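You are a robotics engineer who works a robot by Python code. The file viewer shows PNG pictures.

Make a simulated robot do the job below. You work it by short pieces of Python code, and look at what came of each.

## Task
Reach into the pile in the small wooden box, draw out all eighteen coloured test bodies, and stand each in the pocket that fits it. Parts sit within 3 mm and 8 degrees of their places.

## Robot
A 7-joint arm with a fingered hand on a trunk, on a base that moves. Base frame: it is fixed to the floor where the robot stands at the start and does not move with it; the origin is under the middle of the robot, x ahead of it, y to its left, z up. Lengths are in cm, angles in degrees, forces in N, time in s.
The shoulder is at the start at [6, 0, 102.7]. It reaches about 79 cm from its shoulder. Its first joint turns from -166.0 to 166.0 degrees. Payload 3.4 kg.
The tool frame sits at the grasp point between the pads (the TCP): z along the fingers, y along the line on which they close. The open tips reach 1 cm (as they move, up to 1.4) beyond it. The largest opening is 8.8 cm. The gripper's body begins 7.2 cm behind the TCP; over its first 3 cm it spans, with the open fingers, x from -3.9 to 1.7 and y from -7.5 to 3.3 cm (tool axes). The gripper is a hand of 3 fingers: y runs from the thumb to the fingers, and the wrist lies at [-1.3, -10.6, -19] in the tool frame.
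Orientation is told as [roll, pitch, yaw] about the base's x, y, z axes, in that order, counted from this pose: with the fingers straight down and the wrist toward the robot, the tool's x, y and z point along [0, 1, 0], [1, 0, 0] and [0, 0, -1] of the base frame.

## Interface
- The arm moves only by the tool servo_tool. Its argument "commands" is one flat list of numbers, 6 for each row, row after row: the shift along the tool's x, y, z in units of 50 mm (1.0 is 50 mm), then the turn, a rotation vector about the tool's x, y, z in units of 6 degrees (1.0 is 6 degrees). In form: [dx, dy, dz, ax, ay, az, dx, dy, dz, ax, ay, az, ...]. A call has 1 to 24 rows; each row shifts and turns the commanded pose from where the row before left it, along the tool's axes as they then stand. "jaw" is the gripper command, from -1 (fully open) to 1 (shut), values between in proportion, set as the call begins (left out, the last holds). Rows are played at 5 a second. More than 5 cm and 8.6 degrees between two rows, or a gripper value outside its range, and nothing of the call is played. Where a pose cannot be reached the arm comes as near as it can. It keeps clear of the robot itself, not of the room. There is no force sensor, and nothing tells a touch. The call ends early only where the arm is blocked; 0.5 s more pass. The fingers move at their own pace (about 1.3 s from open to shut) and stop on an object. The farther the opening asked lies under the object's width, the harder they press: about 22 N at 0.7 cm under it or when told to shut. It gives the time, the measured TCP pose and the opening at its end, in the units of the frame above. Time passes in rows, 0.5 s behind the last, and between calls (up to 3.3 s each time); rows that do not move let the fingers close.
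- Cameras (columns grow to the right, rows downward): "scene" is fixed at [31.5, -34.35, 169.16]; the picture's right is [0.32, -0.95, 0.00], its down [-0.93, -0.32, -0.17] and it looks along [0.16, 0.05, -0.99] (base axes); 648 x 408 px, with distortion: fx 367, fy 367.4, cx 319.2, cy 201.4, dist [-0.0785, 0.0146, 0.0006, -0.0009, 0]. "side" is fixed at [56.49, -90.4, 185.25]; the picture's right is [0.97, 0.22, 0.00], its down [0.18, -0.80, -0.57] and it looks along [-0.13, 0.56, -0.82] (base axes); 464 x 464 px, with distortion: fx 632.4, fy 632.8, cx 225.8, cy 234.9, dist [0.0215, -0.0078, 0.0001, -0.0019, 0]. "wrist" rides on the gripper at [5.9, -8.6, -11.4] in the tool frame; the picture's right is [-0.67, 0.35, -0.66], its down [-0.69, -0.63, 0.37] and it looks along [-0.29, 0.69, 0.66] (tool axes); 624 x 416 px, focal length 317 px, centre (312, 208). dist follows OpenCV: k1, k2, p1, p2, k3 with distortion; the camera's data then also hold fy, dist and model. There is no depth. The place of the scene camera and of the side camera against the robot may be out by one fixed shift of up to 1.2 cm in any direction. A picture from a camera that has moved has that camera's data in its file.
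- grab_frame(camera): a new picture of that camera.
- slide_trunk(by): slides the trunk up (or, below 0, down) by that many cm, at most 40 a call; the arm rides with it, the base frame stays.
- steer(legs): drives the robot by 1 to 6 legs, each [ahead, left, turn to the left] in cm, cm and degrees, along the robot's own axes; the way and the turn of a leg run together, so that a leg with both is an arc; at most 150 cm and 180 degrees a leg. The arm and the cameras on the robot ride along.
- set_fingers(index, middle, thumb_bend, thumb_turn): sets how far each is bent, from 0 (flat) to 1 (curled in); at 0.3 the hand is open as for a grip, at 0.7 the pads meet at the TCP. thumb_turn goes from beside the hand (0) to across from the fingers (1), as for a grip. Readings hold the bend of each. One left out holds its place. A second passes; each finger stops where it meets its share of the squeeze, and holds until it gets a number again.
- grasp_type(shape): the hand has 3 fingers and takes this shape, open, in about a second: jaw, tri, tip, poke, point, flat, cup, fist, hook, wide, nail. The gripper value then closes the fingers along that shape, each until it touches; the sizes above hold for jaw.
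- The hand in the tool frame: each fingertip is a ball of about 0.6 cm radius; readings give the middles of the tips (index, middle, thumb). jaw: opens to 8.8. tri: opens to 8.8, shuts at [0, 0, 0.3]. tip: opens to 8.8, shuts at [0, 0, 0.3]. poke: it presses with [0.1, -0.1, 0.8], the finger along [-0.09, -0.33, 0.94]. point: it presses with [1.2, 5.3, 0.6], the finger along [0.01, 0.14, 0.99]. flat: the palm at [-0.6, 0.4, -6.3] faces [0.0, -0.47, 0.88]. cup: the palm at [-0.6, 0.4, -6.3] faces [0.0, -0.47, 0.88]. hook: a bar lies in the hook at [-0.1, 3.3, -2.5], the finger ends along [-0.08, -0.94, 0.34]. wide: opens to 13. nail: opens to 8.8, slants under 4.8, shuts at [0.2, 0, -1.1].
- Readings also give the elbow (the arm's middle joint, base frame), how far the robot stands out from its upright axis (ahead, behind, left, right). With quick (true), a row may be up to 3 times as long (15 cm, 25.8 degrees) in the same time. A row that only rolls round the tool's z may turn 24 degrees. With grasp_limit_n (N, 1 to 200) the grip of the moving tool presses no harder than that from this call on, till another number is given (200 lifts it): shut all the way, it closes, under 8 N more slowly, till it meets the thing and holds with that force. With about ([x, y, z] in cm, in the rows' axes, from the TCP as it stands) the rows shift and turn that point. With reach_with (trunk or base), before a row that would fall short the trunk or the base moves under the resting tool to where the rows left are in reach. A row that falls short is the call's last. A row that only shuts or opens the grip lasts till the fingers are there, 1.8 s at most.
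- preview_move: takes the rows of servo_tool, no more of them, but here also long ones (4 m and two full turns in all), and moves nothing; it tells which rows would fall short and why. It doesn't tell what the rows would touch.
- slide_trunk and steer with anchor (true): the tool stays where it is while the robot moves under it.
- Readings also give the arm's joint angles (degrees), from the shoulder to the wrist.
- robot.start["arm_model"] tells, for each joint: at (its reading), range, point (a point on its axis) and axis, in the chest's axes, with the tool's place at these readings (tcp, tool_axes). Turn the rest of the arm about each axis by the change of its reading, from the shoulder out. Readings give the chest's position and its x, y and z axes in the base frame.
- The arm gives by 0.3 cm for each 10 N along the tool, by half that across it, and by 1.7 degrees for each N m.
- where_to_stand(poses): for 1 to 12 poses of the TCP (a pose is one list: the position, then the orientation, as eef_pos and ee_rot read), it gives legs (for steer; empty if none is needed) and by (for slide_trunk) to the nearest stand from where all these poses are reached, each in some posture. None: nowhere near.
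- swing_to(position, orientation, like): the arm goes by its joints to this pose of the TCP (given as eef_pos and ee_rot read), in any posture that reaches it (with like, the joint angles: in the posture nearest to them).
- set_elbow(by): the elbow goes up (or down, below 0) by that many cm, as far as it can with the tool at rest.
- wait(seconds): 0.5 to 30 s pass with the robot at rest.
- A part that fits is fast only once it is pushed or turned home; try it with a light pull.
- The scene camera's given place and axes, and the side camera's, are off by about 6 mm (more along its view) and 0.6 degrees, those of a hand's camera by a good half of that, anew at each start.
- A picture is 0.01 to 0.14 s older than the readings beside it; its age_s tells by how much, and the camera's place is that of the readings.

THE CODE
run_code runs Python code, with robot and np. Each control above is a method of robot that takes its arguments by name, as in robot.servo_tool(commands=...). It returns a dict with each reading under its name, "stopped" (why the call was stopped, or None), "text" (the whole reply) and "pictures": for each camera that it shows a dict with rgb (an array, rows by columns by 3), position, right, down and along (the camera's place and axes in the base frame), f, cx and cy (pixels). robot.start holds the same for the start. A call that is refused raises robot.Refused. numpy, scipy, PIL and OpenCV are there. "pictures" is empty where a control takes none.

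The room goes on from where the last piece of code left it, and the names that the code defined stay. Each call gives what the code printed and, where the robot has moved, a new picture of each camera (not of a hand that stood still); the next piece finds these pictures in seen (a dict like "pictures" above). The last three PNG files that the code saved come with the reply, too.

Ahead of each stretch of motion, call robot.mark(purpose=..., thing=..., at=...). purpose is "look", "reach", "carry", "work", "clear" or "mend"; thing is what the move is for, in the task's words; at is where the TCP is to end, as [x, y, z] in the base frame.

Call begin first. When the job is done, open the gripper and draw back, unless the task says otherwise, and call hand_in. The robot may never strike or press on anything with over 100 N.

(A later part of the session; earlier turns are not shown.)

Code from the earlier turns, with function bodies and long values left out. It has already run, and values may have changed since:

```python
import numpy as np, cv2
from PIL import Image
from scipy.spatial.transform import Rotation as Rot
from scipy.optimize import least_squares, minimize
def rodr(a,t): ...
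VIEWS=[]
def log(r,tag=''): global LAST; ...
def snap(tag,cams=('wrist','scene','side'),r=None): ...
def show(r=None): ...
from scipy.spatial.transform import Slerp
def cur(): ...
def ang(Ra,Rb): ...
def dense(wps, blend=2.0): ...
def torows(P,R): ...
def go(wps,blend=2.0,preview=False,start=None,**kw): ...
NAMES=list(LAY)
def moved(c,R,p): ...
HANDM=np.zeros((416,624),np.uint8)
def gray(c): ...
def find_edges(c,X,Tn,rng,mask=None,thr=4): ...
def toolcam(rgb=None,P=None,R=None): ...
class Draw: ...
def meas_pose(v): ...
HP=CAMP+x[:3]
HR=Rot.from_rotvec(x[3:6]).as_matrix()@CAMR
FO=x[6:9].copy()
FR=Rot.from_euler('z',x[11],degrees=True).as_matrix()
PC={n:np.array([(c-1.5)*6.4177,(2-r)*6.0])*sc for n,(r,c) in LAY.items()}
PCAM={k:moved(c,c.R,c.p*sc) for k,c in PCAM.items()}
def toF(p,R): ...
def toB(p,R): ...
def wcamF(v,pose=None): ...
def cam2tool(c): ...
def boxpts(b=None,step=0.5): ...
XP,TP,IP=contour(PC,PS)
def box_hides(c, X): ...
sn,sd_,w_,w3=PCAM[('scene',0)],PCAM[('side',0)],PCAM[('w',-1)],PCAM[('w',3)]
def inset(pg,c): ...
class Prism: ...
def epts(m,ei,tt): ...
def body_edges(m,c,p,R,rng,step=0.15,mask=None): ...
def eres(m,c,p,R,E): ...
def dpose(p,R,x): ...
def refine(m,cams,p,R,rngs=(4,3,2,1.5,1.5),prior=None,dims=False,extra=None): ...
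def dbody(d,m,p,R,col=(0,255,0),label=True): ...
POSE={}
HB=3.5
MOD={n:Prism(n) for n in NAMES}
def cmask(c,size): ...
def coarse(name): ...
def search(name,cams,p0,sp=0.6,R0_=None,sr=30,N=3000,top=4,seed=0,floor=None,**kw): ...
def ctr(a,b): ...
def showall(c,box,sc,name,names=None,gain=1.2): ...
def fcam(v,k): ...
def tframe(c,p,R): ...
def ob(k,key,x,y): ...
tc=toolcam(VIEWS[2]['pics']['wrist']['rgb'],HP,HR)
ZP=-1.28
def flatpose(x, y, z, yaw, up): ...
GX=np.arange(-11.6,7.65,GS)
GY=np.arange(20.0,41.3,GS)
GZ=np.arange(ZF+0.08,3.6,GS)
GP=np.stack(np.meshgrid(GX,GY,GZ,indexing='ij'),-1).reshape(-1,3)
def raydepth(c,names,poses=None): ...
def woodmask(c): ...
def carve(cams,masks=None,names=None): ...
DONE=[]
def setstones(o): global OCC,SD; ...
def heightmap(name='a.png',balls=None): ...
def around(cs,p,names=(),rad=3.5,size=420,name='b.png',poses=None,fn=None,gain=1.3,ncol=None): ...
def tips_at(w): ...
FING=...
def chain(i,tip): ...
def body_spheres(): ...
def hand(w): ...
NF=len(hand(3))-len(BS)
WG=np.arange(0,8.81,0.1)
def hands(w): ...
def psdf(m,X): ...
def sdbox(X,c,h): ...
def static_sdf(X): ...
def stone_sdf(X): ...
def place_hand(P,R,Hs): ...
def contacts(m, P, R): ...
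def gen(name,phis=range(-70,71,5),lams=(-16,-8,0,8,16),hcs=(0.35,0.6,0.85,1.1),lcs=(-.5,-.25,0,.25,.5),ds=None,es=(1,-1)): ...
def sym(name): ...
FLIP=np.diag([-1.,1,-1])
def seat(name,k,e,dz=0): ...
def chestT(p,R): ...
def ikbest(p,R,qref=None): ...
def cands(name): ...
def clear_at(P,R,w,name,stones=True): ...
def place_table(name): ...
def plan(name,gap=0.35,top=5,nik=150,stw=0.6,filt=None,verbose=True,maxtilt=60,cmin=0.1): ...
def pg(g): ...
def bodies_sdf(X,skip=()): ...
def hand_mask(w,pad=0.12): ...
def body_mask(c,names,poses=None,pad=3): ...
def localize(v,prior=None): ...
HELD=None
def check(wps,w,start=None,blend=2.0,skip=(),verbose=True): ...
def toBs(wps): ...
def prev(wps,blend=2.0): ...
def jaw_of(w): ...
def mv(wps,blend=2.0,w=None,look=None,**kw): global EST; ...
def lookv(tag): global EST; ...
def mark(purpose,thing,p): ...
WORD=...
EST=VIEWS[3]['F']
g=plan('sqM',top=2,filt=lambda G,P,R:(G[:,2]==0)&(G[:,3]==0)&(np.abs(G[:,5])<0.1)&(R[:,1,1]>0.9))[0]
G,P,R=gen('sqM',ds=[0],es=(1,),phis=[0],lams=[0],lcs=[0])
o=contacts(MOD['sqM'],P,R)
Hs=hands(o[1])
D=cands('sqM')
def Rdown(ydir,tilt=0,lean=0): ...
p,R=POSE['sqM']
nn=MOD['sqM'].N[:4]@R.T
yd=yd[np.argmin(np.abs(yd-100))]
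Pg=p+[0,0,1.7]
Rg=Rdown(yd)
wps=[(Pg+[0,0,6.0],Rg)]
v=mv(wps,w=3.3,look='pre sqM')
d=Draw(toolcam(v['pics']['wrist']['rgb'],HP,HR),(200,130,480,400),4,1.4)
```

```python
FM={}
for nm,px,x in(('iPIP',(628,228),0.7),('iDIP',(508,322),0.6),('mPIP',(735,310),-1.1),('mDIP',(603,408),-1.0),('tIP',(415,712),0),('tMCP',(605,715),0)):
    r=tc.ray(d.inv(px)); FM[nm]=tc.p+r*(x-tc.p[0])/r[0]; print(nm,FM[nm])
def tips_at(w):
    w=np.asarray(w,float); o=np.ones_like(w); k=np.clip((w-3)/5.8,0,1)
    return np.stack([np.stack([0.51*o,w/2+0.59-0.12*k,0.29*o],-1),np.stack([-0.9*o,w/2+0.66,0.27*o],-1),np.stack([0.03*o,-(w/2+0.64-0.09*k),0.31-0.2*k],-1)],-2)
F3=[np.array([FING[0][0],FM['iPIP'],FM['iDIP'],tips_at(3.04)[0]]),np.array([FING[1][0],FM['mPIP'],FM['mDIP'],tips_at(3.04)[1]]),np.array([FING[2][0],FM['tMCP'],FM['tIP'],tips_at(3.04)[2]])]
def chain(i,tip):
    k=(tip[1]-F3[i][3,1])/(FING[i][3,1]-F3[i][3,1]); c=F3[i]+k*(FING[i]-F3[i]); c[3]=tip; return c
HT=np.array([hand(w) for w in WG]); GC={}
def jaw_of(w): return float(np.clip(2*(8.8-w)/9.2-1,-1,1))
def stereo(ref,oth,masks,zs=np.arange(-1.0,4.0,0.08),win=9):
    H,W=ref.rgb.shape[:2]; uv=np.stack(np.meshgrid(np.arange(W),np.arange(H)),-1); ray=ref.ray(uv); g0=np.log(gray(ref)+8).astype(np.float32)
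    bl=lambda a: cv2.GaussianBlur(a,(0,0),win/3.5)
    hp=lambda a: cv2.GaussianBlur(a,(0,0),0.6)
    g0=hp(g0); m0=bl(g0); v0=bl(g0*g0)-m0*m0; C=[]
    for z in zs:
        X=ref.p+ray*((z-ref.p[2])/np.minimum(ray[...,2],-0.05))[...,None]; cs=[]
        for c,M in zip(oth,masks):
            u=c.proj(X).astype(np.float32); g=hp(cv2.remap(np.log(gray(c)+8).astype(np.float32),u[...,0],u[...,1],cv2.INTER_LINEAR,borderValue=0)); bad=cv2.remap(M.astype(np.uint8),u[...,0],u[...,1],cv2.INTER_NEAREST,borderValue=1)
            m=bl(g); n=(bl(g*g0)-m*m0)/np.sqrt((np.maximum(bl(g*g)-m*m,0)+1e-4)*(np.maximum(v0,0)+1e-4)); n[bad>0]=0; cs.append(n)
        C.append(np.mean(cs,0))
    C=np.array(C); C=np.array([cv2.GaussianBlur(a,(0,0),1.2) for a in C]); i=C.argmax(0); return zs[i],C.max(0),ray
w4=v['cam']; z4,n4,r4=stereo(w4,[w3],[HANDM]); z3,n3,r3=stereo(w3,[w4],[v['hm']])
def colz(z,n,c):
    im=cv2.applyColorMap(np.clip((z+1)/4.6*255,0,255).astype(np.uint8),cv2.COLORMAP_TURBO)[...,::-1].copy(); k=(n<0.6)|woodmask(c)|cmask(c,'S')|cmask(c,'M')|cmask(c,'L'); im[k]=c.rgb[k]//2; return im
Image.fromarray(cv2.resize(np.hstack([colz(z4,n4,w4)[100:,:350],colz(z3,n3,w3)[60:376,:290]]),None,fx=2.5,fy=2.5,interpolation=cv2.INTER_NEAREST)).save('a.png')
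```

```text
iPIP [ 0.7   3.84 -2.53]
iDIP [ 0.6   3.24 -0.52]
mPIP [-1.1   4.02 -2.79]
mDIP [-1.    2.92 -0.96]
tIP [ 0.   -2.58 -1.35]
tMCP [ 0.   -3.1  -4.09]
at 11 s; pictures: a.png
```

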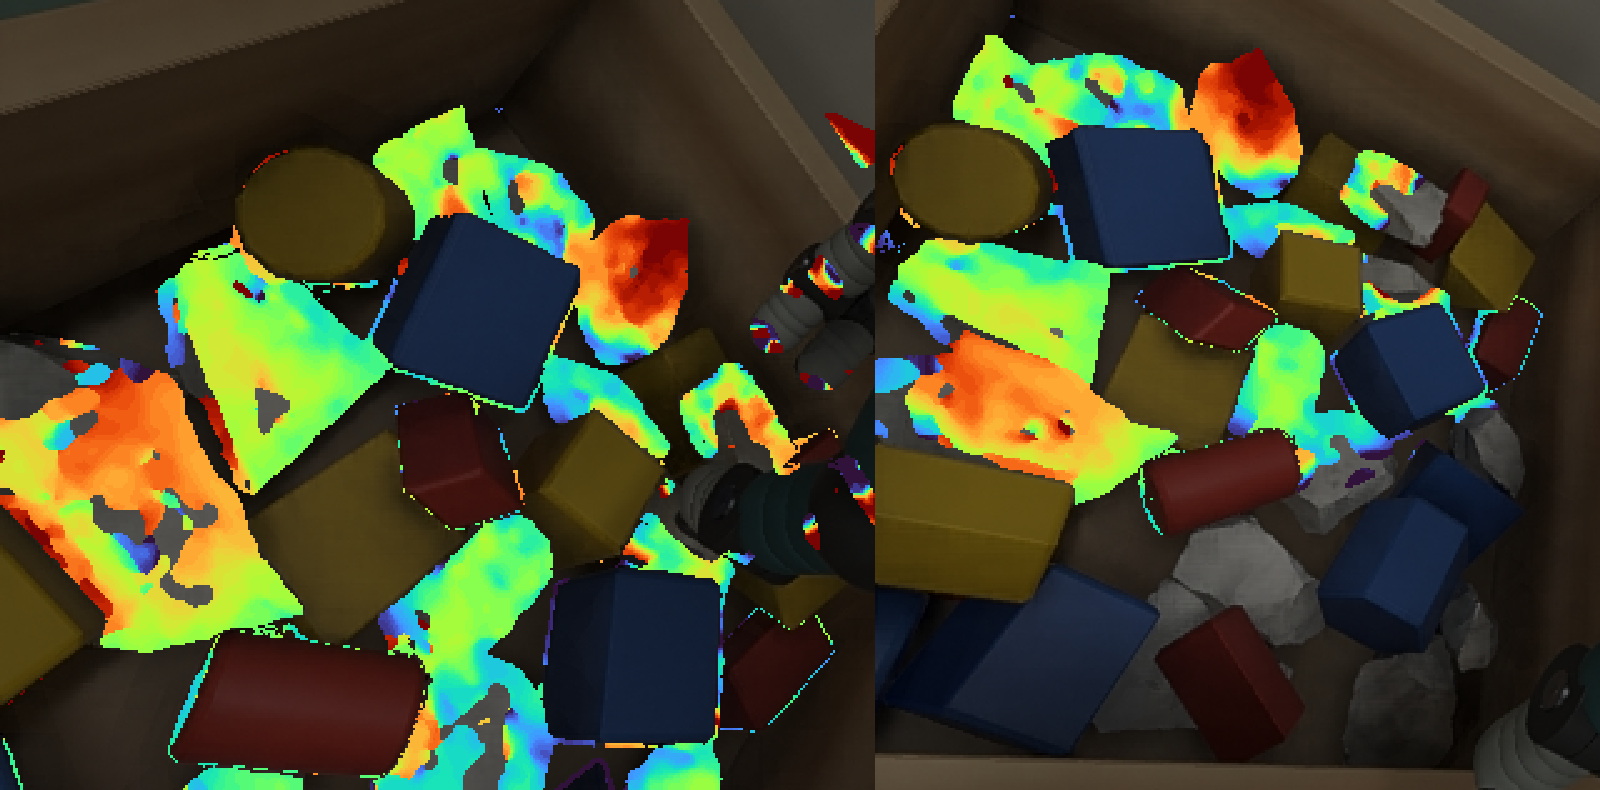

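```python
from scipy.ndimage import binary_opening, median_filter, binary_erosion
def stereo_free(ref,oth,masks,thr=0.65):
    z,n,ray=stereo(ref,oth,masks); wh=~(woodmask(ref)|cmask(ref,'S')|cmask(ref,'M')|cmask(ref,'L')); good=(n>thr)&wh&(z>-0.95)&(z<3.9)
    wt=cv2.GaussianBlur(good.astype(np.float32),(0,0),3.5); zz=cv2.GaussianBlur((z*good).astype(np.float32),(0,0),3.5)/np.maximum(wt,1e-3)
    good2=good&(np.abs(z-zz)<0.45); wt=cv2.GaussianBlur(good2.astype(np.float32),(0,0),2.5); zz=cv2.GaussianBlur((z*good2).astype(np.float32),(0,0),2.5)/np.maximum(wt,1e-3)
    F=(zz+0.08-ref.p[2])/np.minimum(ray[...,2],-0.05); F[(wt<0.15)|~wh]=0; ref.free=F
def carve(cams,masks=None,names=None,minw=2):
    occ=np.ones(len(GP),bool); white=np.zeros(len(GP),int); now=[n for n in POSE if n not in DONE]
    for i,c in enumerate(cams):
        poses=getattr(c,'poses',None) or {n:POSE[n] for n in now}
        H,W=c.rgb.shape[:2]; Z,ID=raydepth(c,list(poses),poses); F=getattr(c,'free',np.zeros((H,W))).copy(); wm=woodmask(c); F[wm]=1e9; col=np.zeros((H,W),bool)
        for k in 'SML':
            M=cmask(c,k); col|=M; isk=np.isin(ID,[j for j,n in enumerate(NAMES) if n[-1]==k]); F[M&isk]=Z[M&isk]
        if masks and masks[i] is not None: F[masks[i]>0]=0; col|=masks[i]>0
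        idx=np.nonzero(occ)[0]; X=GP[idx]; u=np.round(c.proj(X)).astype(int); ok=(u[:,0]>=0)&(u[:,0]<W)&(u[:,1]>=0)&(u[:,1]<H)&~box_hides(c,X)&((X-c.p)@c.R[2]>2)
        ux=np.clip(u[:,0],0,W-1);uy=np.clip(u[:,1],0,H-1); dist=np.linalg.norm(X-c.p,axis=1)
        occ[idx[ok&(dist<F[uy,ux])]]=False
        white[idx[ok&(~wm&~col)[uy,ux]&(dist<Z[uy,ux])]]+=1
    for n in now: p,R=POSE[n]; idx=np.nonzero(occ)[0]; occ[idx[MOD[n].sdf((GP[idx]-p)@R)<0.08]]=False
    return binary_opening((occ&(white>=min(minw,len(cams)))).reshape(len(GX),len(GY),len(GZ)),np.ones((3,3,3)))
cams=[w4,w3,w_,sd_,sn]
for n in ['sqM','sqL','recL','rhS','cirM','cirS','hexM','recM','rhM','sqS','triM','recS']:
    p,R,sc=refine(MOD[n],cams,*POSE[n],rngs=(2,1.5),prior=(0.15,3)); print(n,p-POSE[n][0],'%.1f'%ang(R,POSE[n][1]),sc[:2]); POSE[n]=(p,R)
for c in cams: c.poses=dict(POSE)
stereo_free(w4,[w3],[HANDM]); stereo_free(w3,[w4],[v['hm']])
setstones(carve(cams,[v['hm'],HANDM,HANDM,None,None]))
p,R=POSE['sqM']; Rg=Rdown(yd); Pg=p+[0,0,1.05]-Rg@np.array([-0.1,0,0.29]); print(Pg,clear_at(Pg[None],Rg[None],[3.04],'sqM'))
heightmap('a.png',[(Pg+Rg@t,0.58) for t in tips_at(3.04)])
```

```text
sqM [-0.02 -0.05  0.04] 0.8 [(109, 207), (134, 207)]
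sqL [-0.01 -0.02  0.02] 0.8 [(151, 187), (165, 237)]
recL [-0.04  0.02  0.05] 3.0 [(129, 188), (130, 234)]
rhS [-0.01  0.02 -0.03] 0.5 [(144, 159), (122, 159)]
cirM [-0.01 -0.06  0.09] 15.8 [(76, 109), (83, 108)]
cirS [-0.01 -0.01  0.05] 2.5 [(58, 111), (82, 111)]
hexM [-0.01  0.01 -0.04] 0.4 [(23, 54), (105, 140)]
recM [ 0.05 -0.08  0.14] 9.4 [(43, 159), (50, 159)]
rhM [-0.07 -0.12 -0.03] 4.2 [(55, 189), (54, 189)]
sqS [ 0.15  0.18 -0.22] 2.2 [(100, 177), (80, 177)]
triM [-0.    0.03 -0.02] 0.7 [(48, 158), (136, 158)]
recS [ 0.05 -0.03  0.01] 2.9 [(25, 174), (73, 126)]
[-1.6  34.16  2.17] (array([2.07]), array([0.56]), array([0.15]))
at 11 s; pictures: a.png
```

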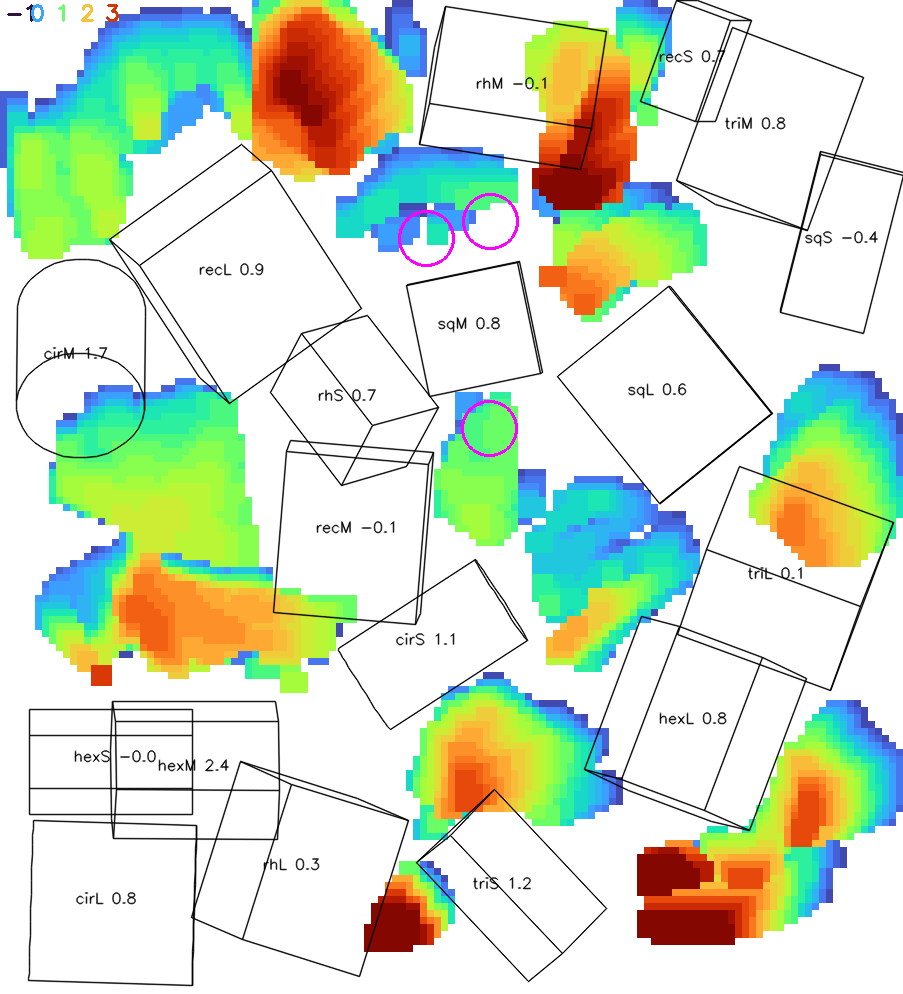

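```python
def grip(force=12,look='grip'):
    r=log(robot.servo_tool(commands=[0.]*6,jaw=1,grasp_limit_n=force)); print('grip t',r['time'],'w',r['width'],r['fingertips'],r['bend'])
    if look: return lookv(look)
def inhand(v,name,p,R,wide=False,usefixed=True,img='a.png',prior=(0.4,10)):
    # p,R: guess in the tool frame
    global HELD
    m=MOD[name]; ct=toolcam(v['pics']['wrist']['rgb'],HP,HR); pf,Rf=v['F']; cs=[ct]+([tframe(fcam(v,k),pf,Rf) for k in('side','scene')])
    T=v['tips']
    def extra(pp,RR):
        dd=psdf(m,(T-pp)@RR)-0.56; return np.r_[dd[2],dd[:2].min(),dd[:2].max()*0.4]/0.05*1.0
    use=cs if usefixed else cs[:1]
    if wide: 
        o=search(name,cs[:1],p,0.3,R,wide,N=1500,top=4,prior=prior,extra=extra); p,R=o[0][1:3]
    p1,R1,sc=refine(m,use,p,R,rngs=(5,3,2,1.5,1.5),prior=prior,extra=extra)
    print('inhand',p1,'shift',p1-p,'rot',np.degrees(Rot.from_matrix(R1@R.T).as_rotvec()),sc,'gaps',psdf(m,(T-p1)@R1)-0.58)
    HELD=(name,p1,R1)
    def fn(d):
        for t in T: d.ball(t,0.58)
    if img: around(cs,p1,[name],3.2,500,img,{name:(p1,R1)},fn,1.5)
    return p1,R1
wps=[(Pg+[0,0,1.5],Rg,3.0),(Pg,Rg,1.5)]; check(wps,3.04,skip=['sqM'])
mv(wps); v=grip(12)
p,R=POSE['sqM']; inhand(v,'sqM',EST[1].T@(p-EST[0]),EST[1].T@R)
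```

```text
{'static': '2.04@9/20 s12', 'bodies': '0.55@18/20 s2', 'stones': '0.15@19/20 s2'}
rows 4 t 11.9 at [-1.9  34.29  2.47] err [-0.3   0.13  0.3 ] deg 0.42 w 2.99 q [-10, 39, 9, 98, 44, 48, -116]
grip t 13.3 w 2.26 [[0.47, 1.55, 0.29], [-0.87, 1.57, 0.26], [-0.02, -1.67, 0.19]] [0.61, 0.61, 0.59, 1.0]
loc n=15/30 vs reading [ 0.   -0.03 -0.12] [-0.06 -0.01  0.  ] sd [0.09 0.08 0.04]
view 5 true-cmd [-0.02 -0.04 -0.26] [-0.1  -0.09 -0.01]
inhand [-0.3  -0.59  1.17] shift [ 0.09 -0.43 -0.21] rot [17.6  -2.03 -2.37] [(26, 207), (6, 207), (10, 207)] gaps [ 0.01 -0.02 -0.48]
at 13 s; pictures: scene, wrist, side, a.png
```

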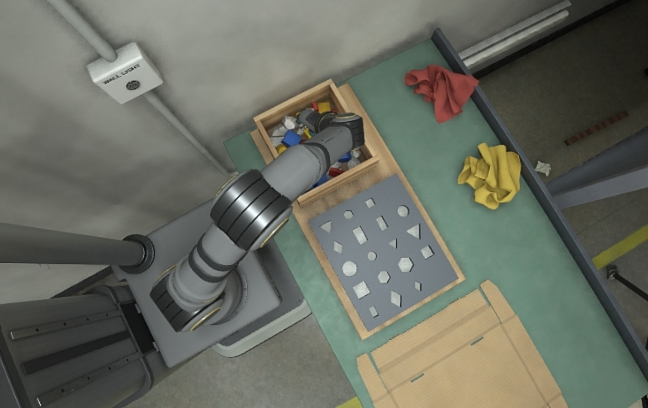

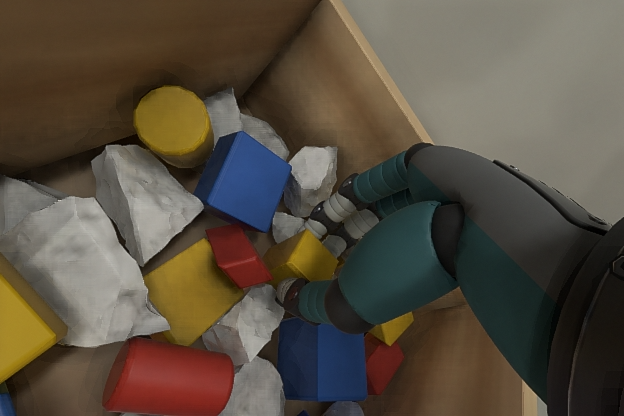

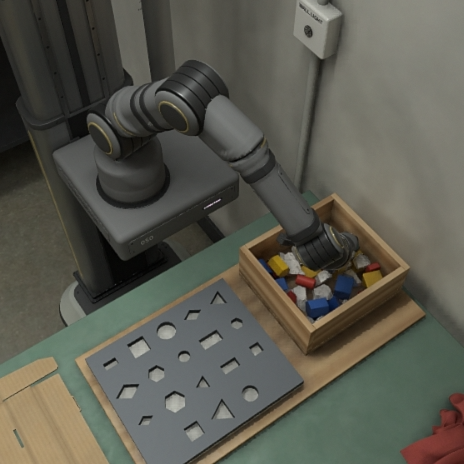

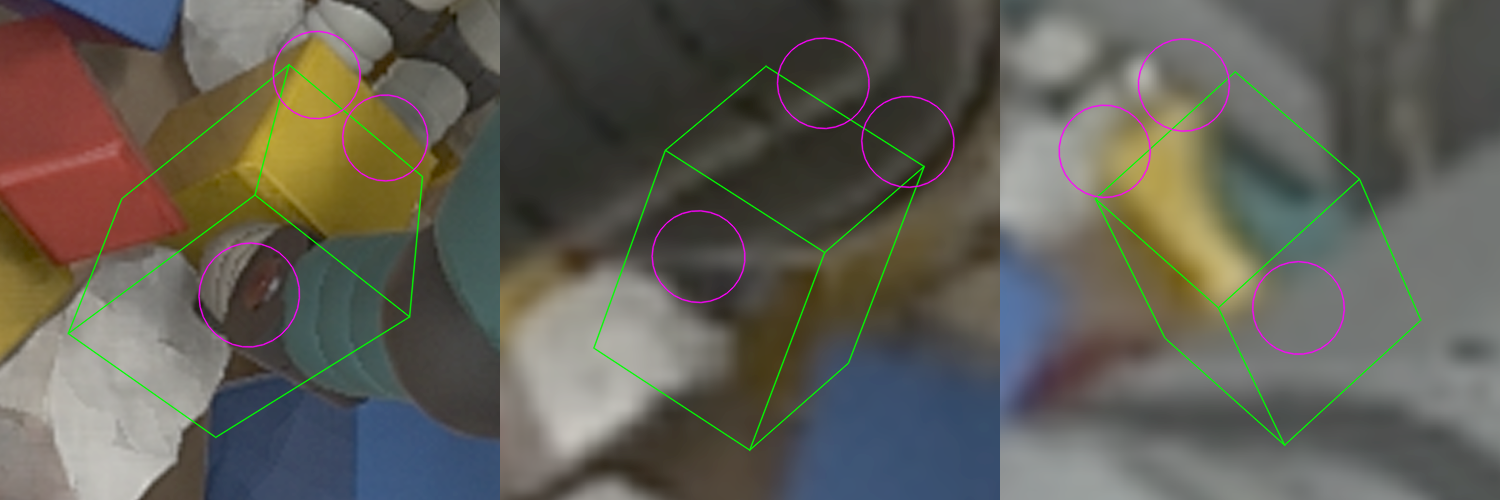

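```python
def localize(v,prior=None,use=None,ps=0.12):
    if prior is None:
        mp,mR=toF(*meas_pose(v)); prior=(mp,mR)
        if 'cmd' in v and np.linalg.norm(v['cmd'][0]-mp)<0.4 and ang(v['cmd'][1],mR)<0.8: prior=((mp+v['cmd'][0])/2,Rot.from_matrix([mR,v['cmd'][1]]).mean().as_matrix())
    c0=wcamF(v,prior); c=c0; Xb,Tb=boxpts(); X=np.vstack([XP,Xb]); T=np.vstack([TP,Tb]); hm=hand_mask(v['width'])
    col=cv2.dilate((cmask(c,'S')|cmask(c,'L')|cmask(c,'M')).astype(np.uint8),np.ones((5,5),np.uint8)); M=hm|col
    pt,Rt=cam2tool(c0); keep=np.r_[~np.isin(IP,[NAMES.index(n) for n in DONE]),np.ones(len(Xb),bool)]
    use=[n for n in (GOOD if use is None else use) if n not in DONE and n!=TARGET and (POSE[n][0]-c.p)@c.R[2]>6 and (np.abs(c.proj(POSE[n][0])-[312,208])<[320,215]).all()]
    x=np.zeros(6)
    def cam(x):
        p,R=dpose(pt,Rt,x); return moved(c0,HR@R.T,p+R@HP)
    for rg in(5,3,2,1.5):
        e,n,ok=find_edges(c,X,T,rg,M,2); ok&=((X-c.p)@c.R[2]>4)&keep; ok[:len(XP)]&=~box_hides(c,XP)
        Es={k:body_edges(MOD[k],c,*POSE[k],rg,0.3,hm) for k in use}
        def raw(cc): return np.concatenate([((cc.proj(X[ok])-e[ok])*n[ok]).sum(1)]+[eres(MOD[k],cc,*POSE[k],Es[k])*0.6 for k in use if len(Es[k][0])])
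        def res(x): 
            r=raw(cam(x)); f=max(0.3,rg/5); r=np.sign(r)*f*np.sqrt(np.log1p((r/f)**2))
            return np.r_[r,x[:3]/ps*0.8,np.degrees(x[3:])/0.17*0.8]
        o=least_squares(res,x,x_scale=[1,1,1,.05,.05,.05],max_nfev=25); x=o.x; c=cam(x)
    r=raw(c); v['cam']=c; v['hm']=hm; v['F']=cam2tool(c); v['ngood']=int((np.abs(r)<0.5).sum())
    v['sd']=0.8*np.sqrt(np.diag(np.linalg.inv(o.jac.T@o.jac)))[:3]
    print('loc n=%d/%d'%(v['ngood'],len(r)),'F',v['F'][0],'vs reading',v['F'][0]-toF(*meas_pose(v))[0],'sd',v['sd']); return c
GOOD=['sqL','recL','rhS','cirS','hexM','hexL','triM','triS','rhL','triL']; TARGET='sqM'
localize(v); EST=v['F']; print(Pg,ang(EST[1],Rg))
r=robot.preview_move(commands=[0.]*6); print(r['text'])
ct=toolcam(v['pics']['wrist']['rgb'],HP,HR); p,R=POSE['sqM']; p0,R0t=EST[1].T@(p-EST[0]),EST[1].T@R
o=search('sqM',[ct],p0,0.25,R0t,10,N=1500,top=3,prior=(0.15,10))
for s,p1,R1,sc in o: print(s,p1,p1-p0,np.degrees(Rot.from_matrix(R1@R0t.T).as_rotvec()),sc)
d=Draw(ct,(240,180,380,330),7,1.5); dbody(d,MOD['sqM'],*o[0][1:3]); dbody(d,MOD['sqM'],p0,R0t,(0,255,255))
for t in v['tips']: d.ball(t,0.58)
d.save('a.png'); showall(v['cam'],(0,60,420,416),2.5,'b.png')
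```

```text
loc n=184/228 F [-1.67 34.17  2.24] vs reading [ 0.25 -0.11 -0.09] sd [0.01 0.01 0.02]
[-1.6  34.16  2.17] 0.37970359452700936
every row is in reach
fingertips at the last pose, as now bent (base frame): [[62.3, -19.9, 81.2], [63.5, -20.6, 81.2], [61.1, -22.9, 81.3]]
6.248334749682306 [-0.07  0.1   1.3 ] [ 0.09  0.14 -0.1 ] [6.2  1.8  3.38] [(83, 207)]
6.239141945324582 [-0.09  0.13  1.34] [ 0.07  0.17 -0.07] [6.02 1.65 3.4 ] [(78, 207)]
3.8279712255667135 [-0.18  0.31  1.48] [-0.02  0.35  0.07] [0.28 0.48 2.36] [(86, 207)]
at 13 s; pictures: scene, wrist, side, a.png, b.png
```

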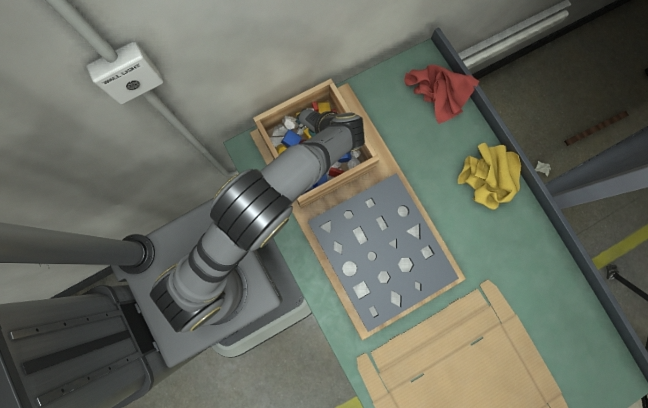

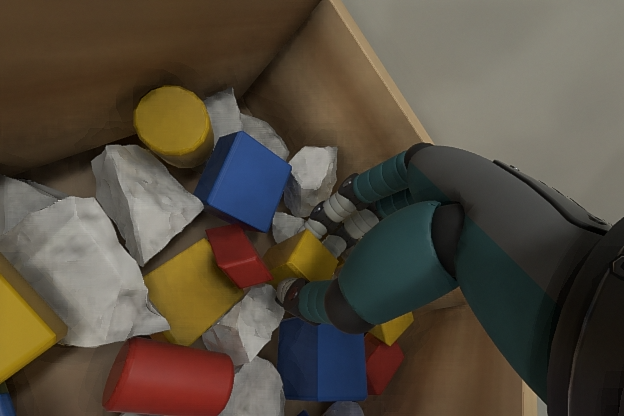

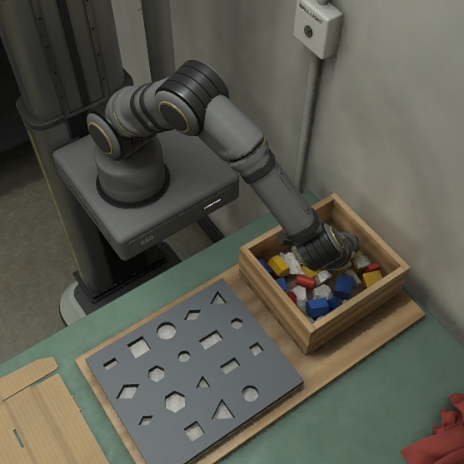

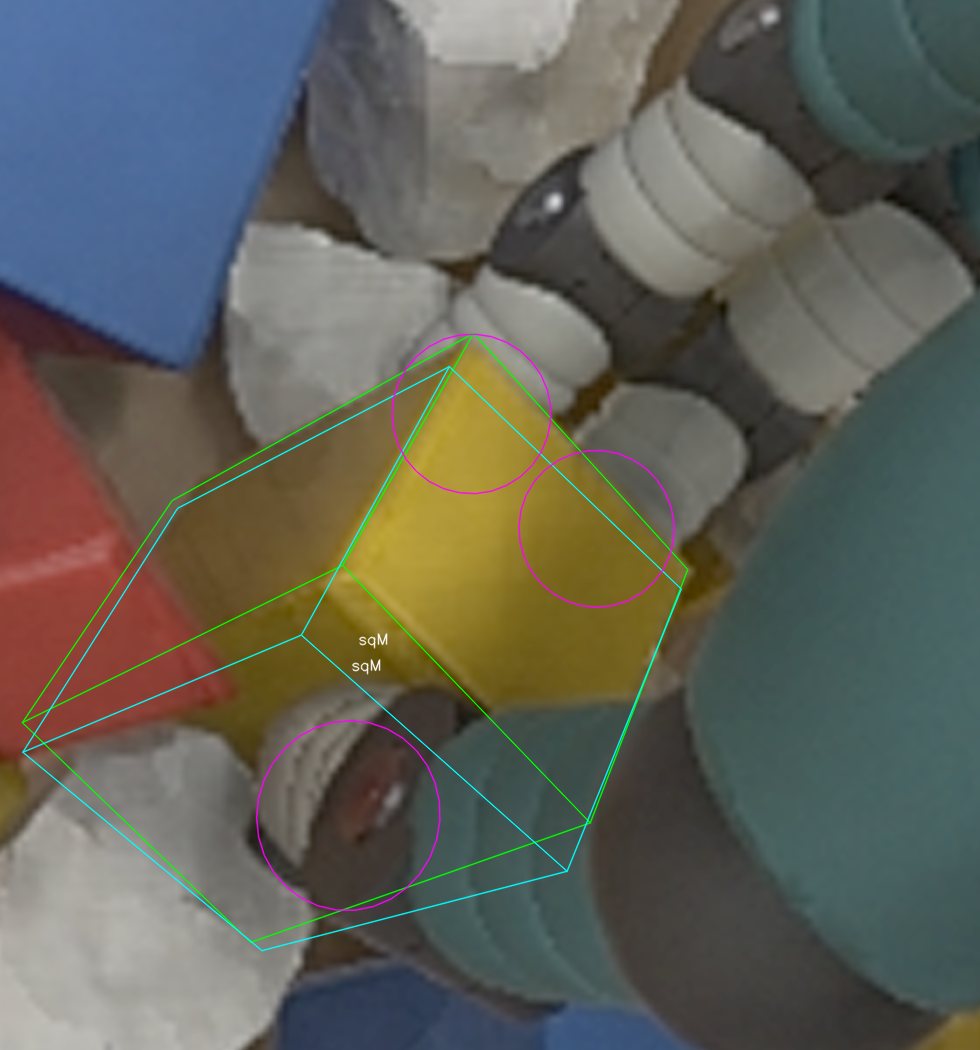

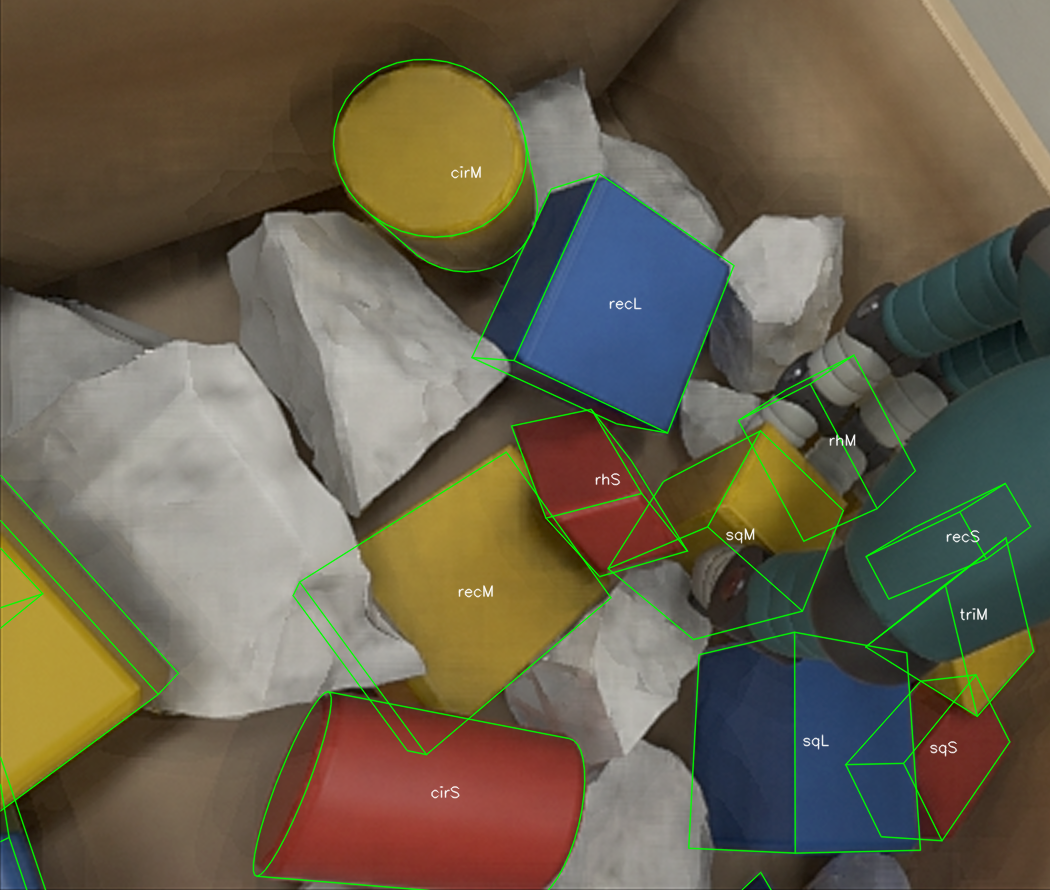

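```python
HELD=('sqM',*o[0][1:3])
def tool_for(h,Rref,held=None):
    # tool pose that puts the held body's foot h above the plate top, over its pocket, nearest to Rref
    name,ph,Rh=held or HELD; best=None
    for e in(1,-1):
        if MOD[name].kind=='cir':
            Rb=np.eye(3) if e>0 else FLIP; M=Rref@(Rb@Rh.T).T; t=np.arctan2(M[1,0]-M[0,1],M[0,0]+M[1,1]); Rs=[rodr([0,0,1],t)@Rb]
        else: Rs=[seat(name,k,e)[1] for k in range(len(sym(name)))]
        for Rb in Rs:
            R=Rb@Rh.T; a=ang(R,Rref)
            if best is None or a<best[0]: best=(a,np.r_[PC[name],h+HB/2]-R@ph,R)
    return best[1],best[2]
def slerp(Ra,Rb,t): return Slerp([0,1],Rot.from_matrix([Ra,Rb]))(t).as_matrix()
Ph,Rh=tool_for(1.0,Rdown(0)); P,R=EST
wps=[(P+[0,0,2],R,2.0),(P+[0,-1,7],R,3.5),(np.array([1.5,24,13.2]),slerp(R,Rh,.25)),(np.array([4,14,12.5]),slerp(R,Rh,.5)),(Ph+[0,0,2],Rh),(Ph,Rh,2)]
check(wps,2.3); prev(wps)
mark('carry',WORD['sqM'],tool_for(ZP,Rh)[0]); v=mv(wps,look='hover sqM'); print(v['tips'],v['width'])
inhand(v,*HELD,wide=8,usefixed=False)
d=Draw(v['cam'],(100,100,420,416),3.5,1.3); d.dots(d.c.proj(XP),(0,255,0)); d.save('b.png')
```

```text
{'static': '2.21@0/90 s12', 'bodies': '0.35@0/90 s2', 'stones': '0.33@0/90 s11', 'held': [0.4, 0.6, 3.4, 7.1, 6.1, 4.3, 2.8, 2.3, 2.2, 4.1, 6.8, 7.3, 6.3, 5.3, 4.4, 3.4, 1.9, 1.0]}
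every row is in reach
rows 18 t 17.5 at [ 8.94 -5.44  4.17] err [-0.15  0.3   0.14] deg 0.41 w 2.17 q [21, 33, -8, 108, 90, 22, -111]
loc n=156/160 F [ 8.89 -5.33  4.03] vs reading [-0.01  0.11 -0.11] sd [0.01 0.01 0.02]
view 6 true-cmd [-0.05  0.12 -0.14] [-0.06 -0.   -0.1 ]
[[ 0.47  1.55  0.29]
 [-0.87  1.57  0.26]
 [ 0.02 -1.57  0.17]] 2.17
inhand [-0.22  0.33  1.51] shift [ 0. -0. -0.] rot [-0.02  0.   -0.01] [(141, 207)] gaps [-0.61 -0.53  0.12]
at 17 s; pictures: scene, wrist, side, a.png, b.png
```

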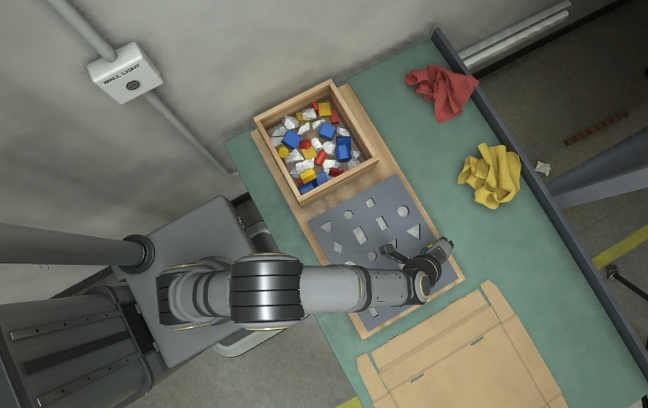

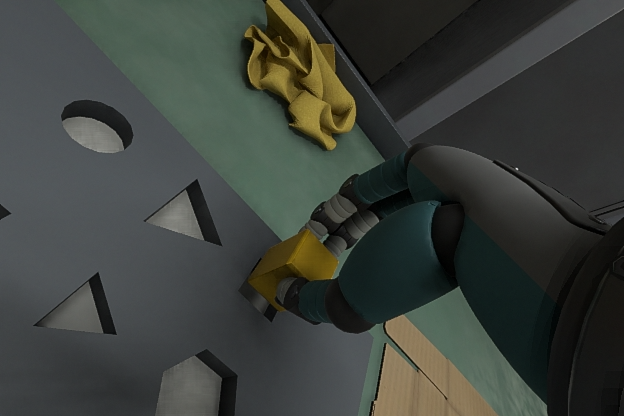

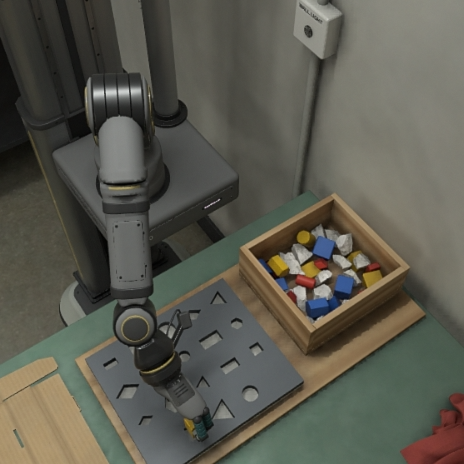

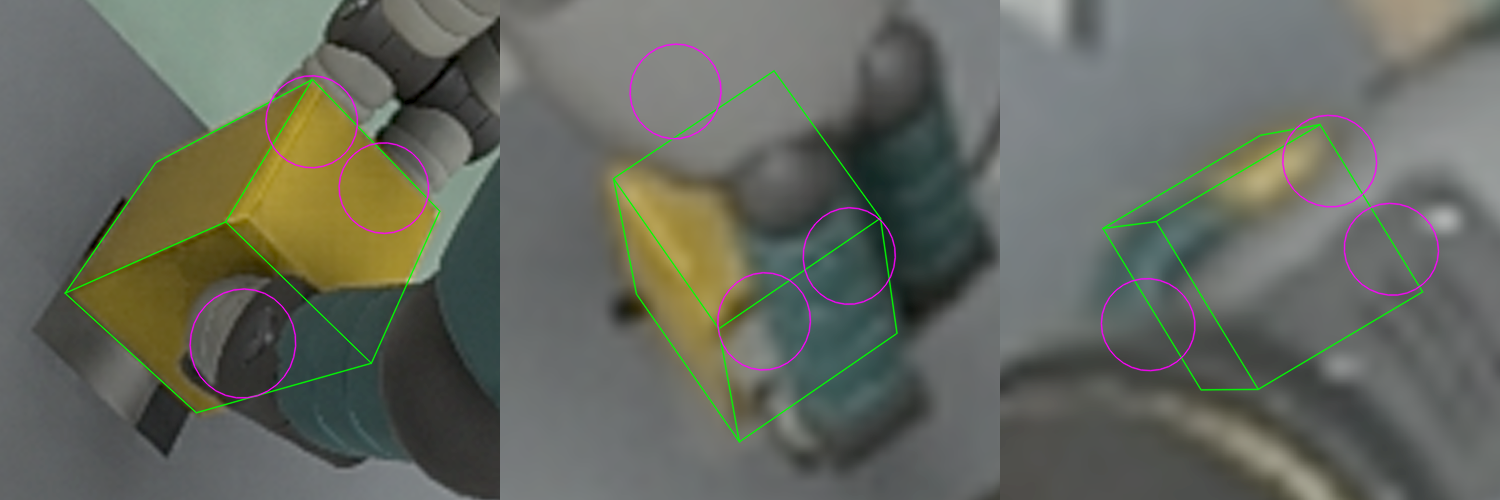

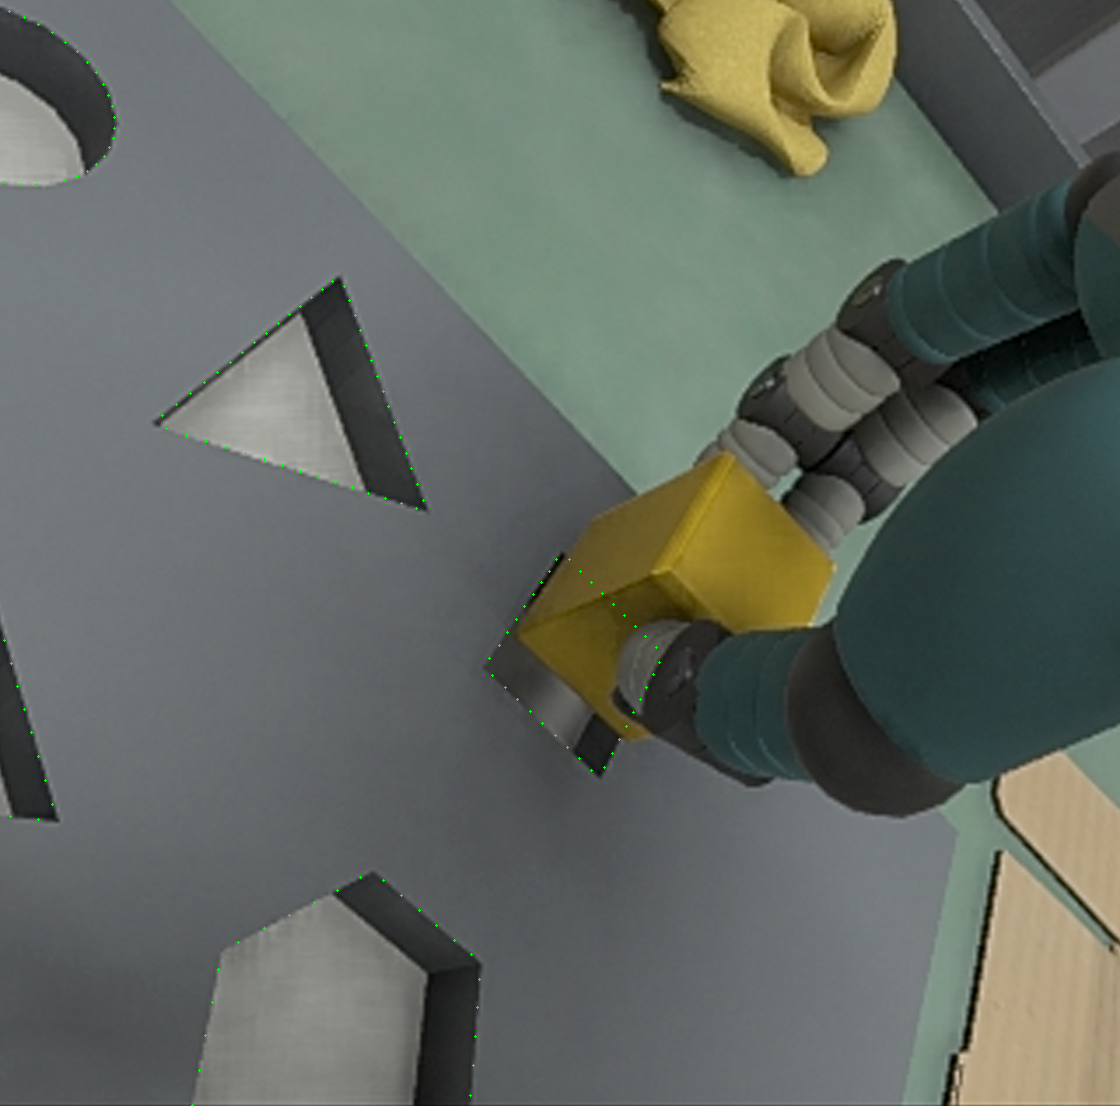

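```python
w5=VIEWS[5]['cam']; w6=VIEWS[6]['cam']
a=Draw(w6,(240,220,345,325),7,1.6).im; b=Draw(w5,(0,255,105,360),7,1.2).im; c=Draw(w5,(190,125,295,230),7,1.8).im; e=Draw(w3,(15,275,120,380),7,1.8).im
Image.fromarray(np.vstack([np.hstack([a,b]),np.hstack([c,e])])).save('a.png')
```

```text
at 17 s; pictures: a.png
```

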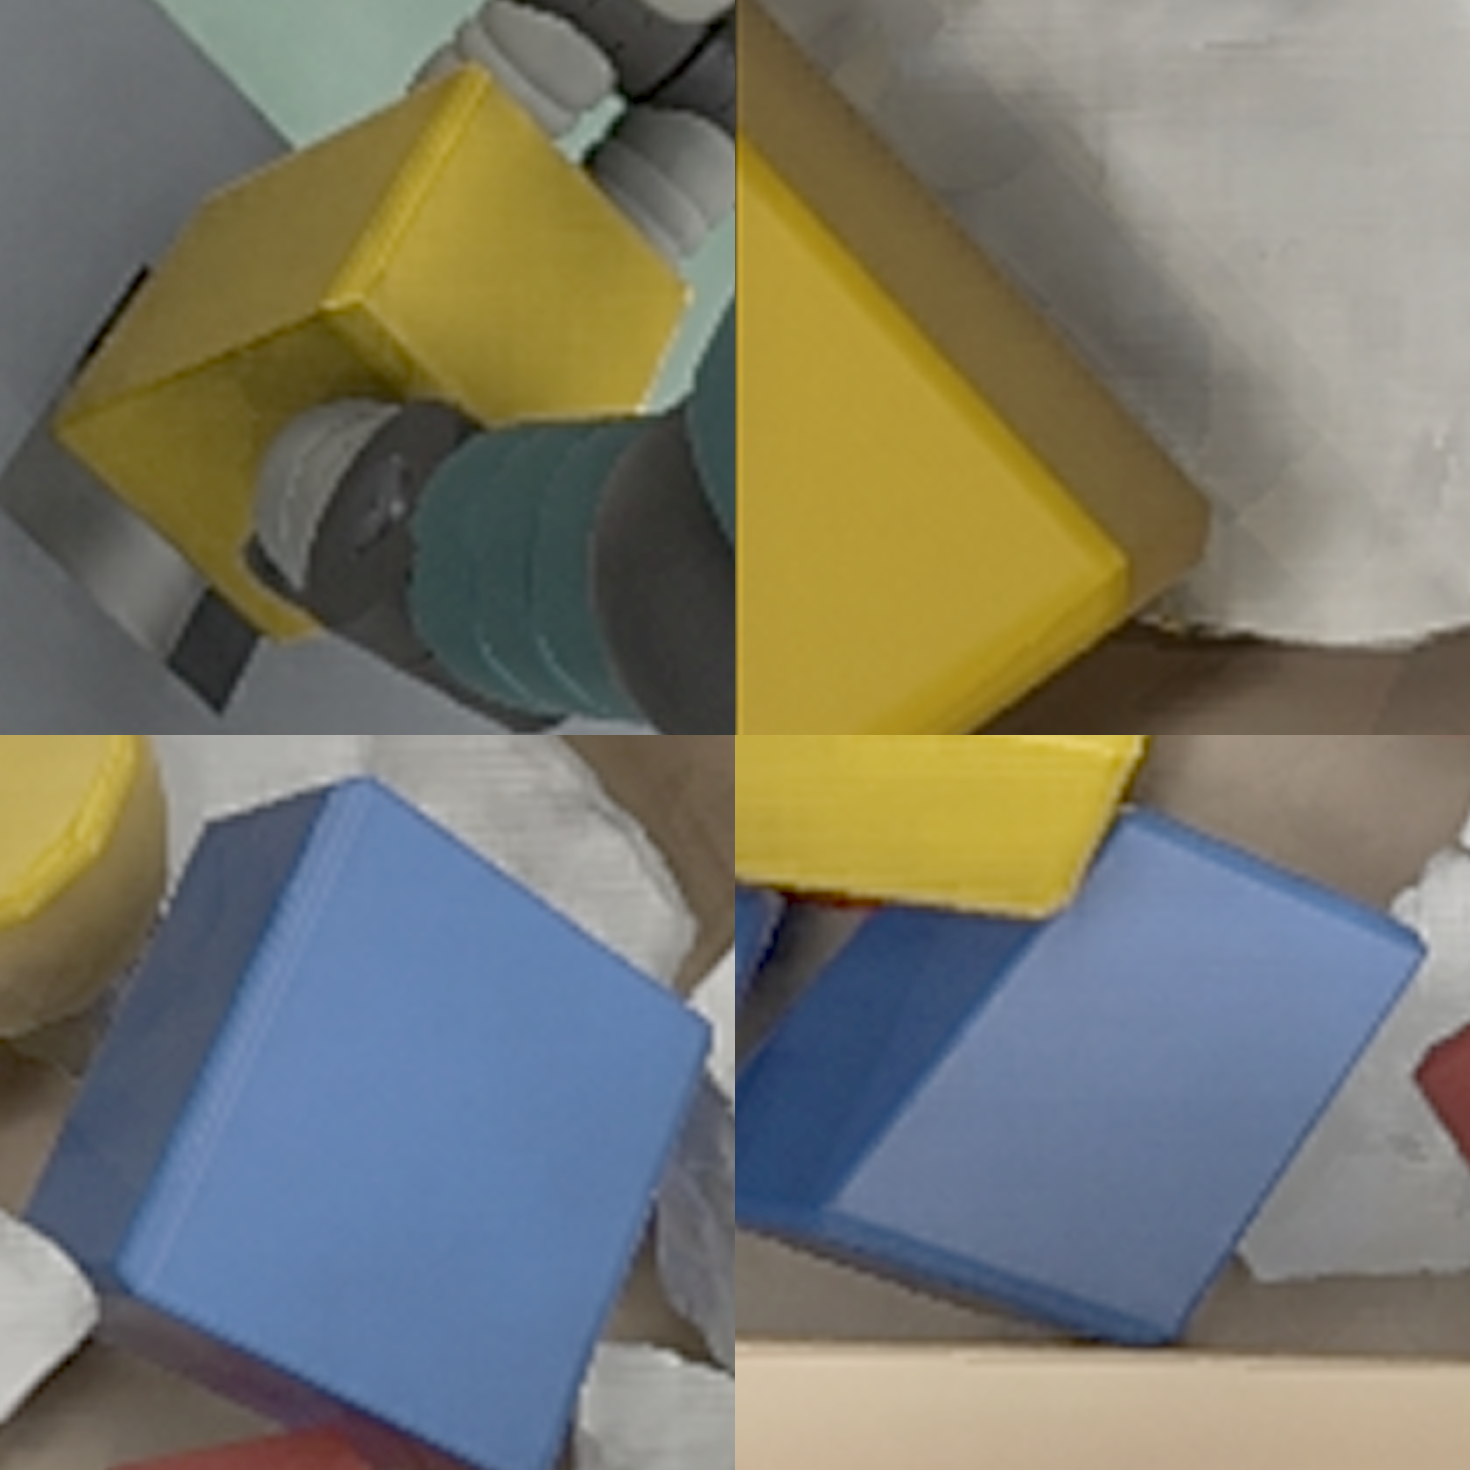

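```python
class Cham(Prism):
    def __init__(s,name,clr,H,ch):
        Prism.__init__(s,name,clr,H); n=s.n; pi=inset(s.pg,ch); nn=s.N[:n].copy(); hh=s.h[:n].copy()
        s.V=np.vstack([np.c_[pi,np.full(n,H/2)],np.c_[s.pg,np.full(n,H/2-ch)],np.c_[s.pg,np.full(n,-H/2+ch)],np.c_[pi,np.full(n,-H/2)]])
        q=np.sqrt(.5); s.N=np.vstack([(nn+[0,0,1])*q,nn,(nn-[0,0,1])*q,[0,0,1],[0,0,-1]]); s.h=np.r_[(hh+H/2-ch)*q,hh,(hh+H/2-ch)*q,H/2,H/2]
        E=[]
        for r in range(4):
            for i in range(n): E.append((r*n+i,r*n+(i+1)%n,3*n if r==0 else (r-1)*n+i,3*n+1 if r==3 else r*n+i))
        for i in range(n): E.append((n+i,2*n+i,n+(i-1)%n,n+i))
        s.E=np.array(E)
    def edges(s,pc):
        f=s.N@pc>s.h; a,b=f[s.E[:,2]],f[s.E[:,3]]; vis=a|b; sil=a^b
        if s.kind=='cir': vis[4*s.n:]=sil[4*s.n:]
        # a chamfer edge that runs just inside the outline cannot be told from it
        n=s.n
        for r,o in((0,1),(1,0),(2,3),(3,2)): vis[r*n:(r+1)*n]&=sil[r*n:(r+1)*n]|~sil[o*n:(o+1)*n]
        return vis,sil
def eres(m,c,p,R,E):
    ei,tt,sil,e,n,_=E
    if not len(ei): return np.zeros(0)
    X,_=epts(m,ei,tt); wt=np.where(sil,1,np.where(ei>=4*m.n,0.6,0.3)) if isinstance(m,Cham) else np.where(sil,1,0.5)
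    return ((c.proj(X@R.T+p)-e)*n).sum(1)*wt
dm=np.array([0.06,3.5,0.13]); ns=['sqL','recL','rhS','cirS','hexM','hexL','sqM','triM','triS']; PP={n:POSE[n] for n in ns}; CS={'3':w3,'4':w4,'5':w5}
for rg in(2,1.5,1.2,1.2):
    Es={(n,k):body_edges(Cham(n,*dm),c,*PP[n],rg,0.15,VIEWS[int(k)]['hm']) for n in ns for k,c in CS.items() if not(n=='sqM' and k=='5')}
    Ef={(n,k):body_edges(Cham(n,*dm),c,*PP[n],1.2,0.3) for n in ns for k,c in(('sd',sd_),('sn',sn),('w',w_))}; CF=dict(sd=sd_,sn=sn,w=w_)
    def res(x):
        r=[]
        for j,n in enumerate(ns):
            m=Cham(n,*(dm+x[:3])); p,R=dpose(*PP[n],x[3+6*j:9+6*j]); r+=[eres(m,c,p,R,Es[n,k]) for k,c in CS.items() if (n,k) in Es]+[0.5*eres(m,c,p,R,Ef[n,k]) for k,c in CF.items()]
        return np.concatenate(r+[x[3:]*0.3])
    o=least_squares(res,np.zeros(3+6*len(ns)),loss='cauchy',f_scale=0.35,max_nfev=12); dm=dm+o.x[:3]
    for j,n in enumerate(ns): PP[n]=dpose(*PP[n],o.x[3+6*j:9+6*j])
    print(np.round(dm,3).tolist(),np.median(np.abs(o.fun)))
for n in ns: print(n,PP[n][0]-POSE[n][0],'%.1f'%ang(PP[n][1],POSE[n][1]),'zmin %.2f'%(Cham(n,*dm).V@PP[n][1][2]+PP[n][0][2]).min())
```

```text
[0.069, 3.577, 0.113] 0.12087080024746547
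[0.069, 3.588, 0.119] 0.11090861807735976
[0.068, 3.587, 0.121] 0.11052960323760083
[0.068, 3.587, 0.121] 0.11021154192096974
sqL [ 0.    0.03 -0.03] 0.6 zmin -1.00
recL [ 0.03 -0.05  0.03] 3.1 zmin -1.00
rhS [-0.01 -0.03  0.07] 1.4 zmin -0.96
cirS [-0.   -0.    0.09] 2.0 zmin 0.11
hexM [-0.01  0.01 -0.02] 1.7 zmin 0.91
hexL [-0.    0.02  0.02] 1.8 zmin -0.99
sqM [-0.01 -0.02  0.08] 0.6 zmin -0.90
triM [ 0.02  0.04 -0.06] 3.3 zmin -1.04
triS [ 0.01 -0.01  0.  ] 1.5 zmin 0.37
at 17 s; pictures: none, as the robot has not moved
```

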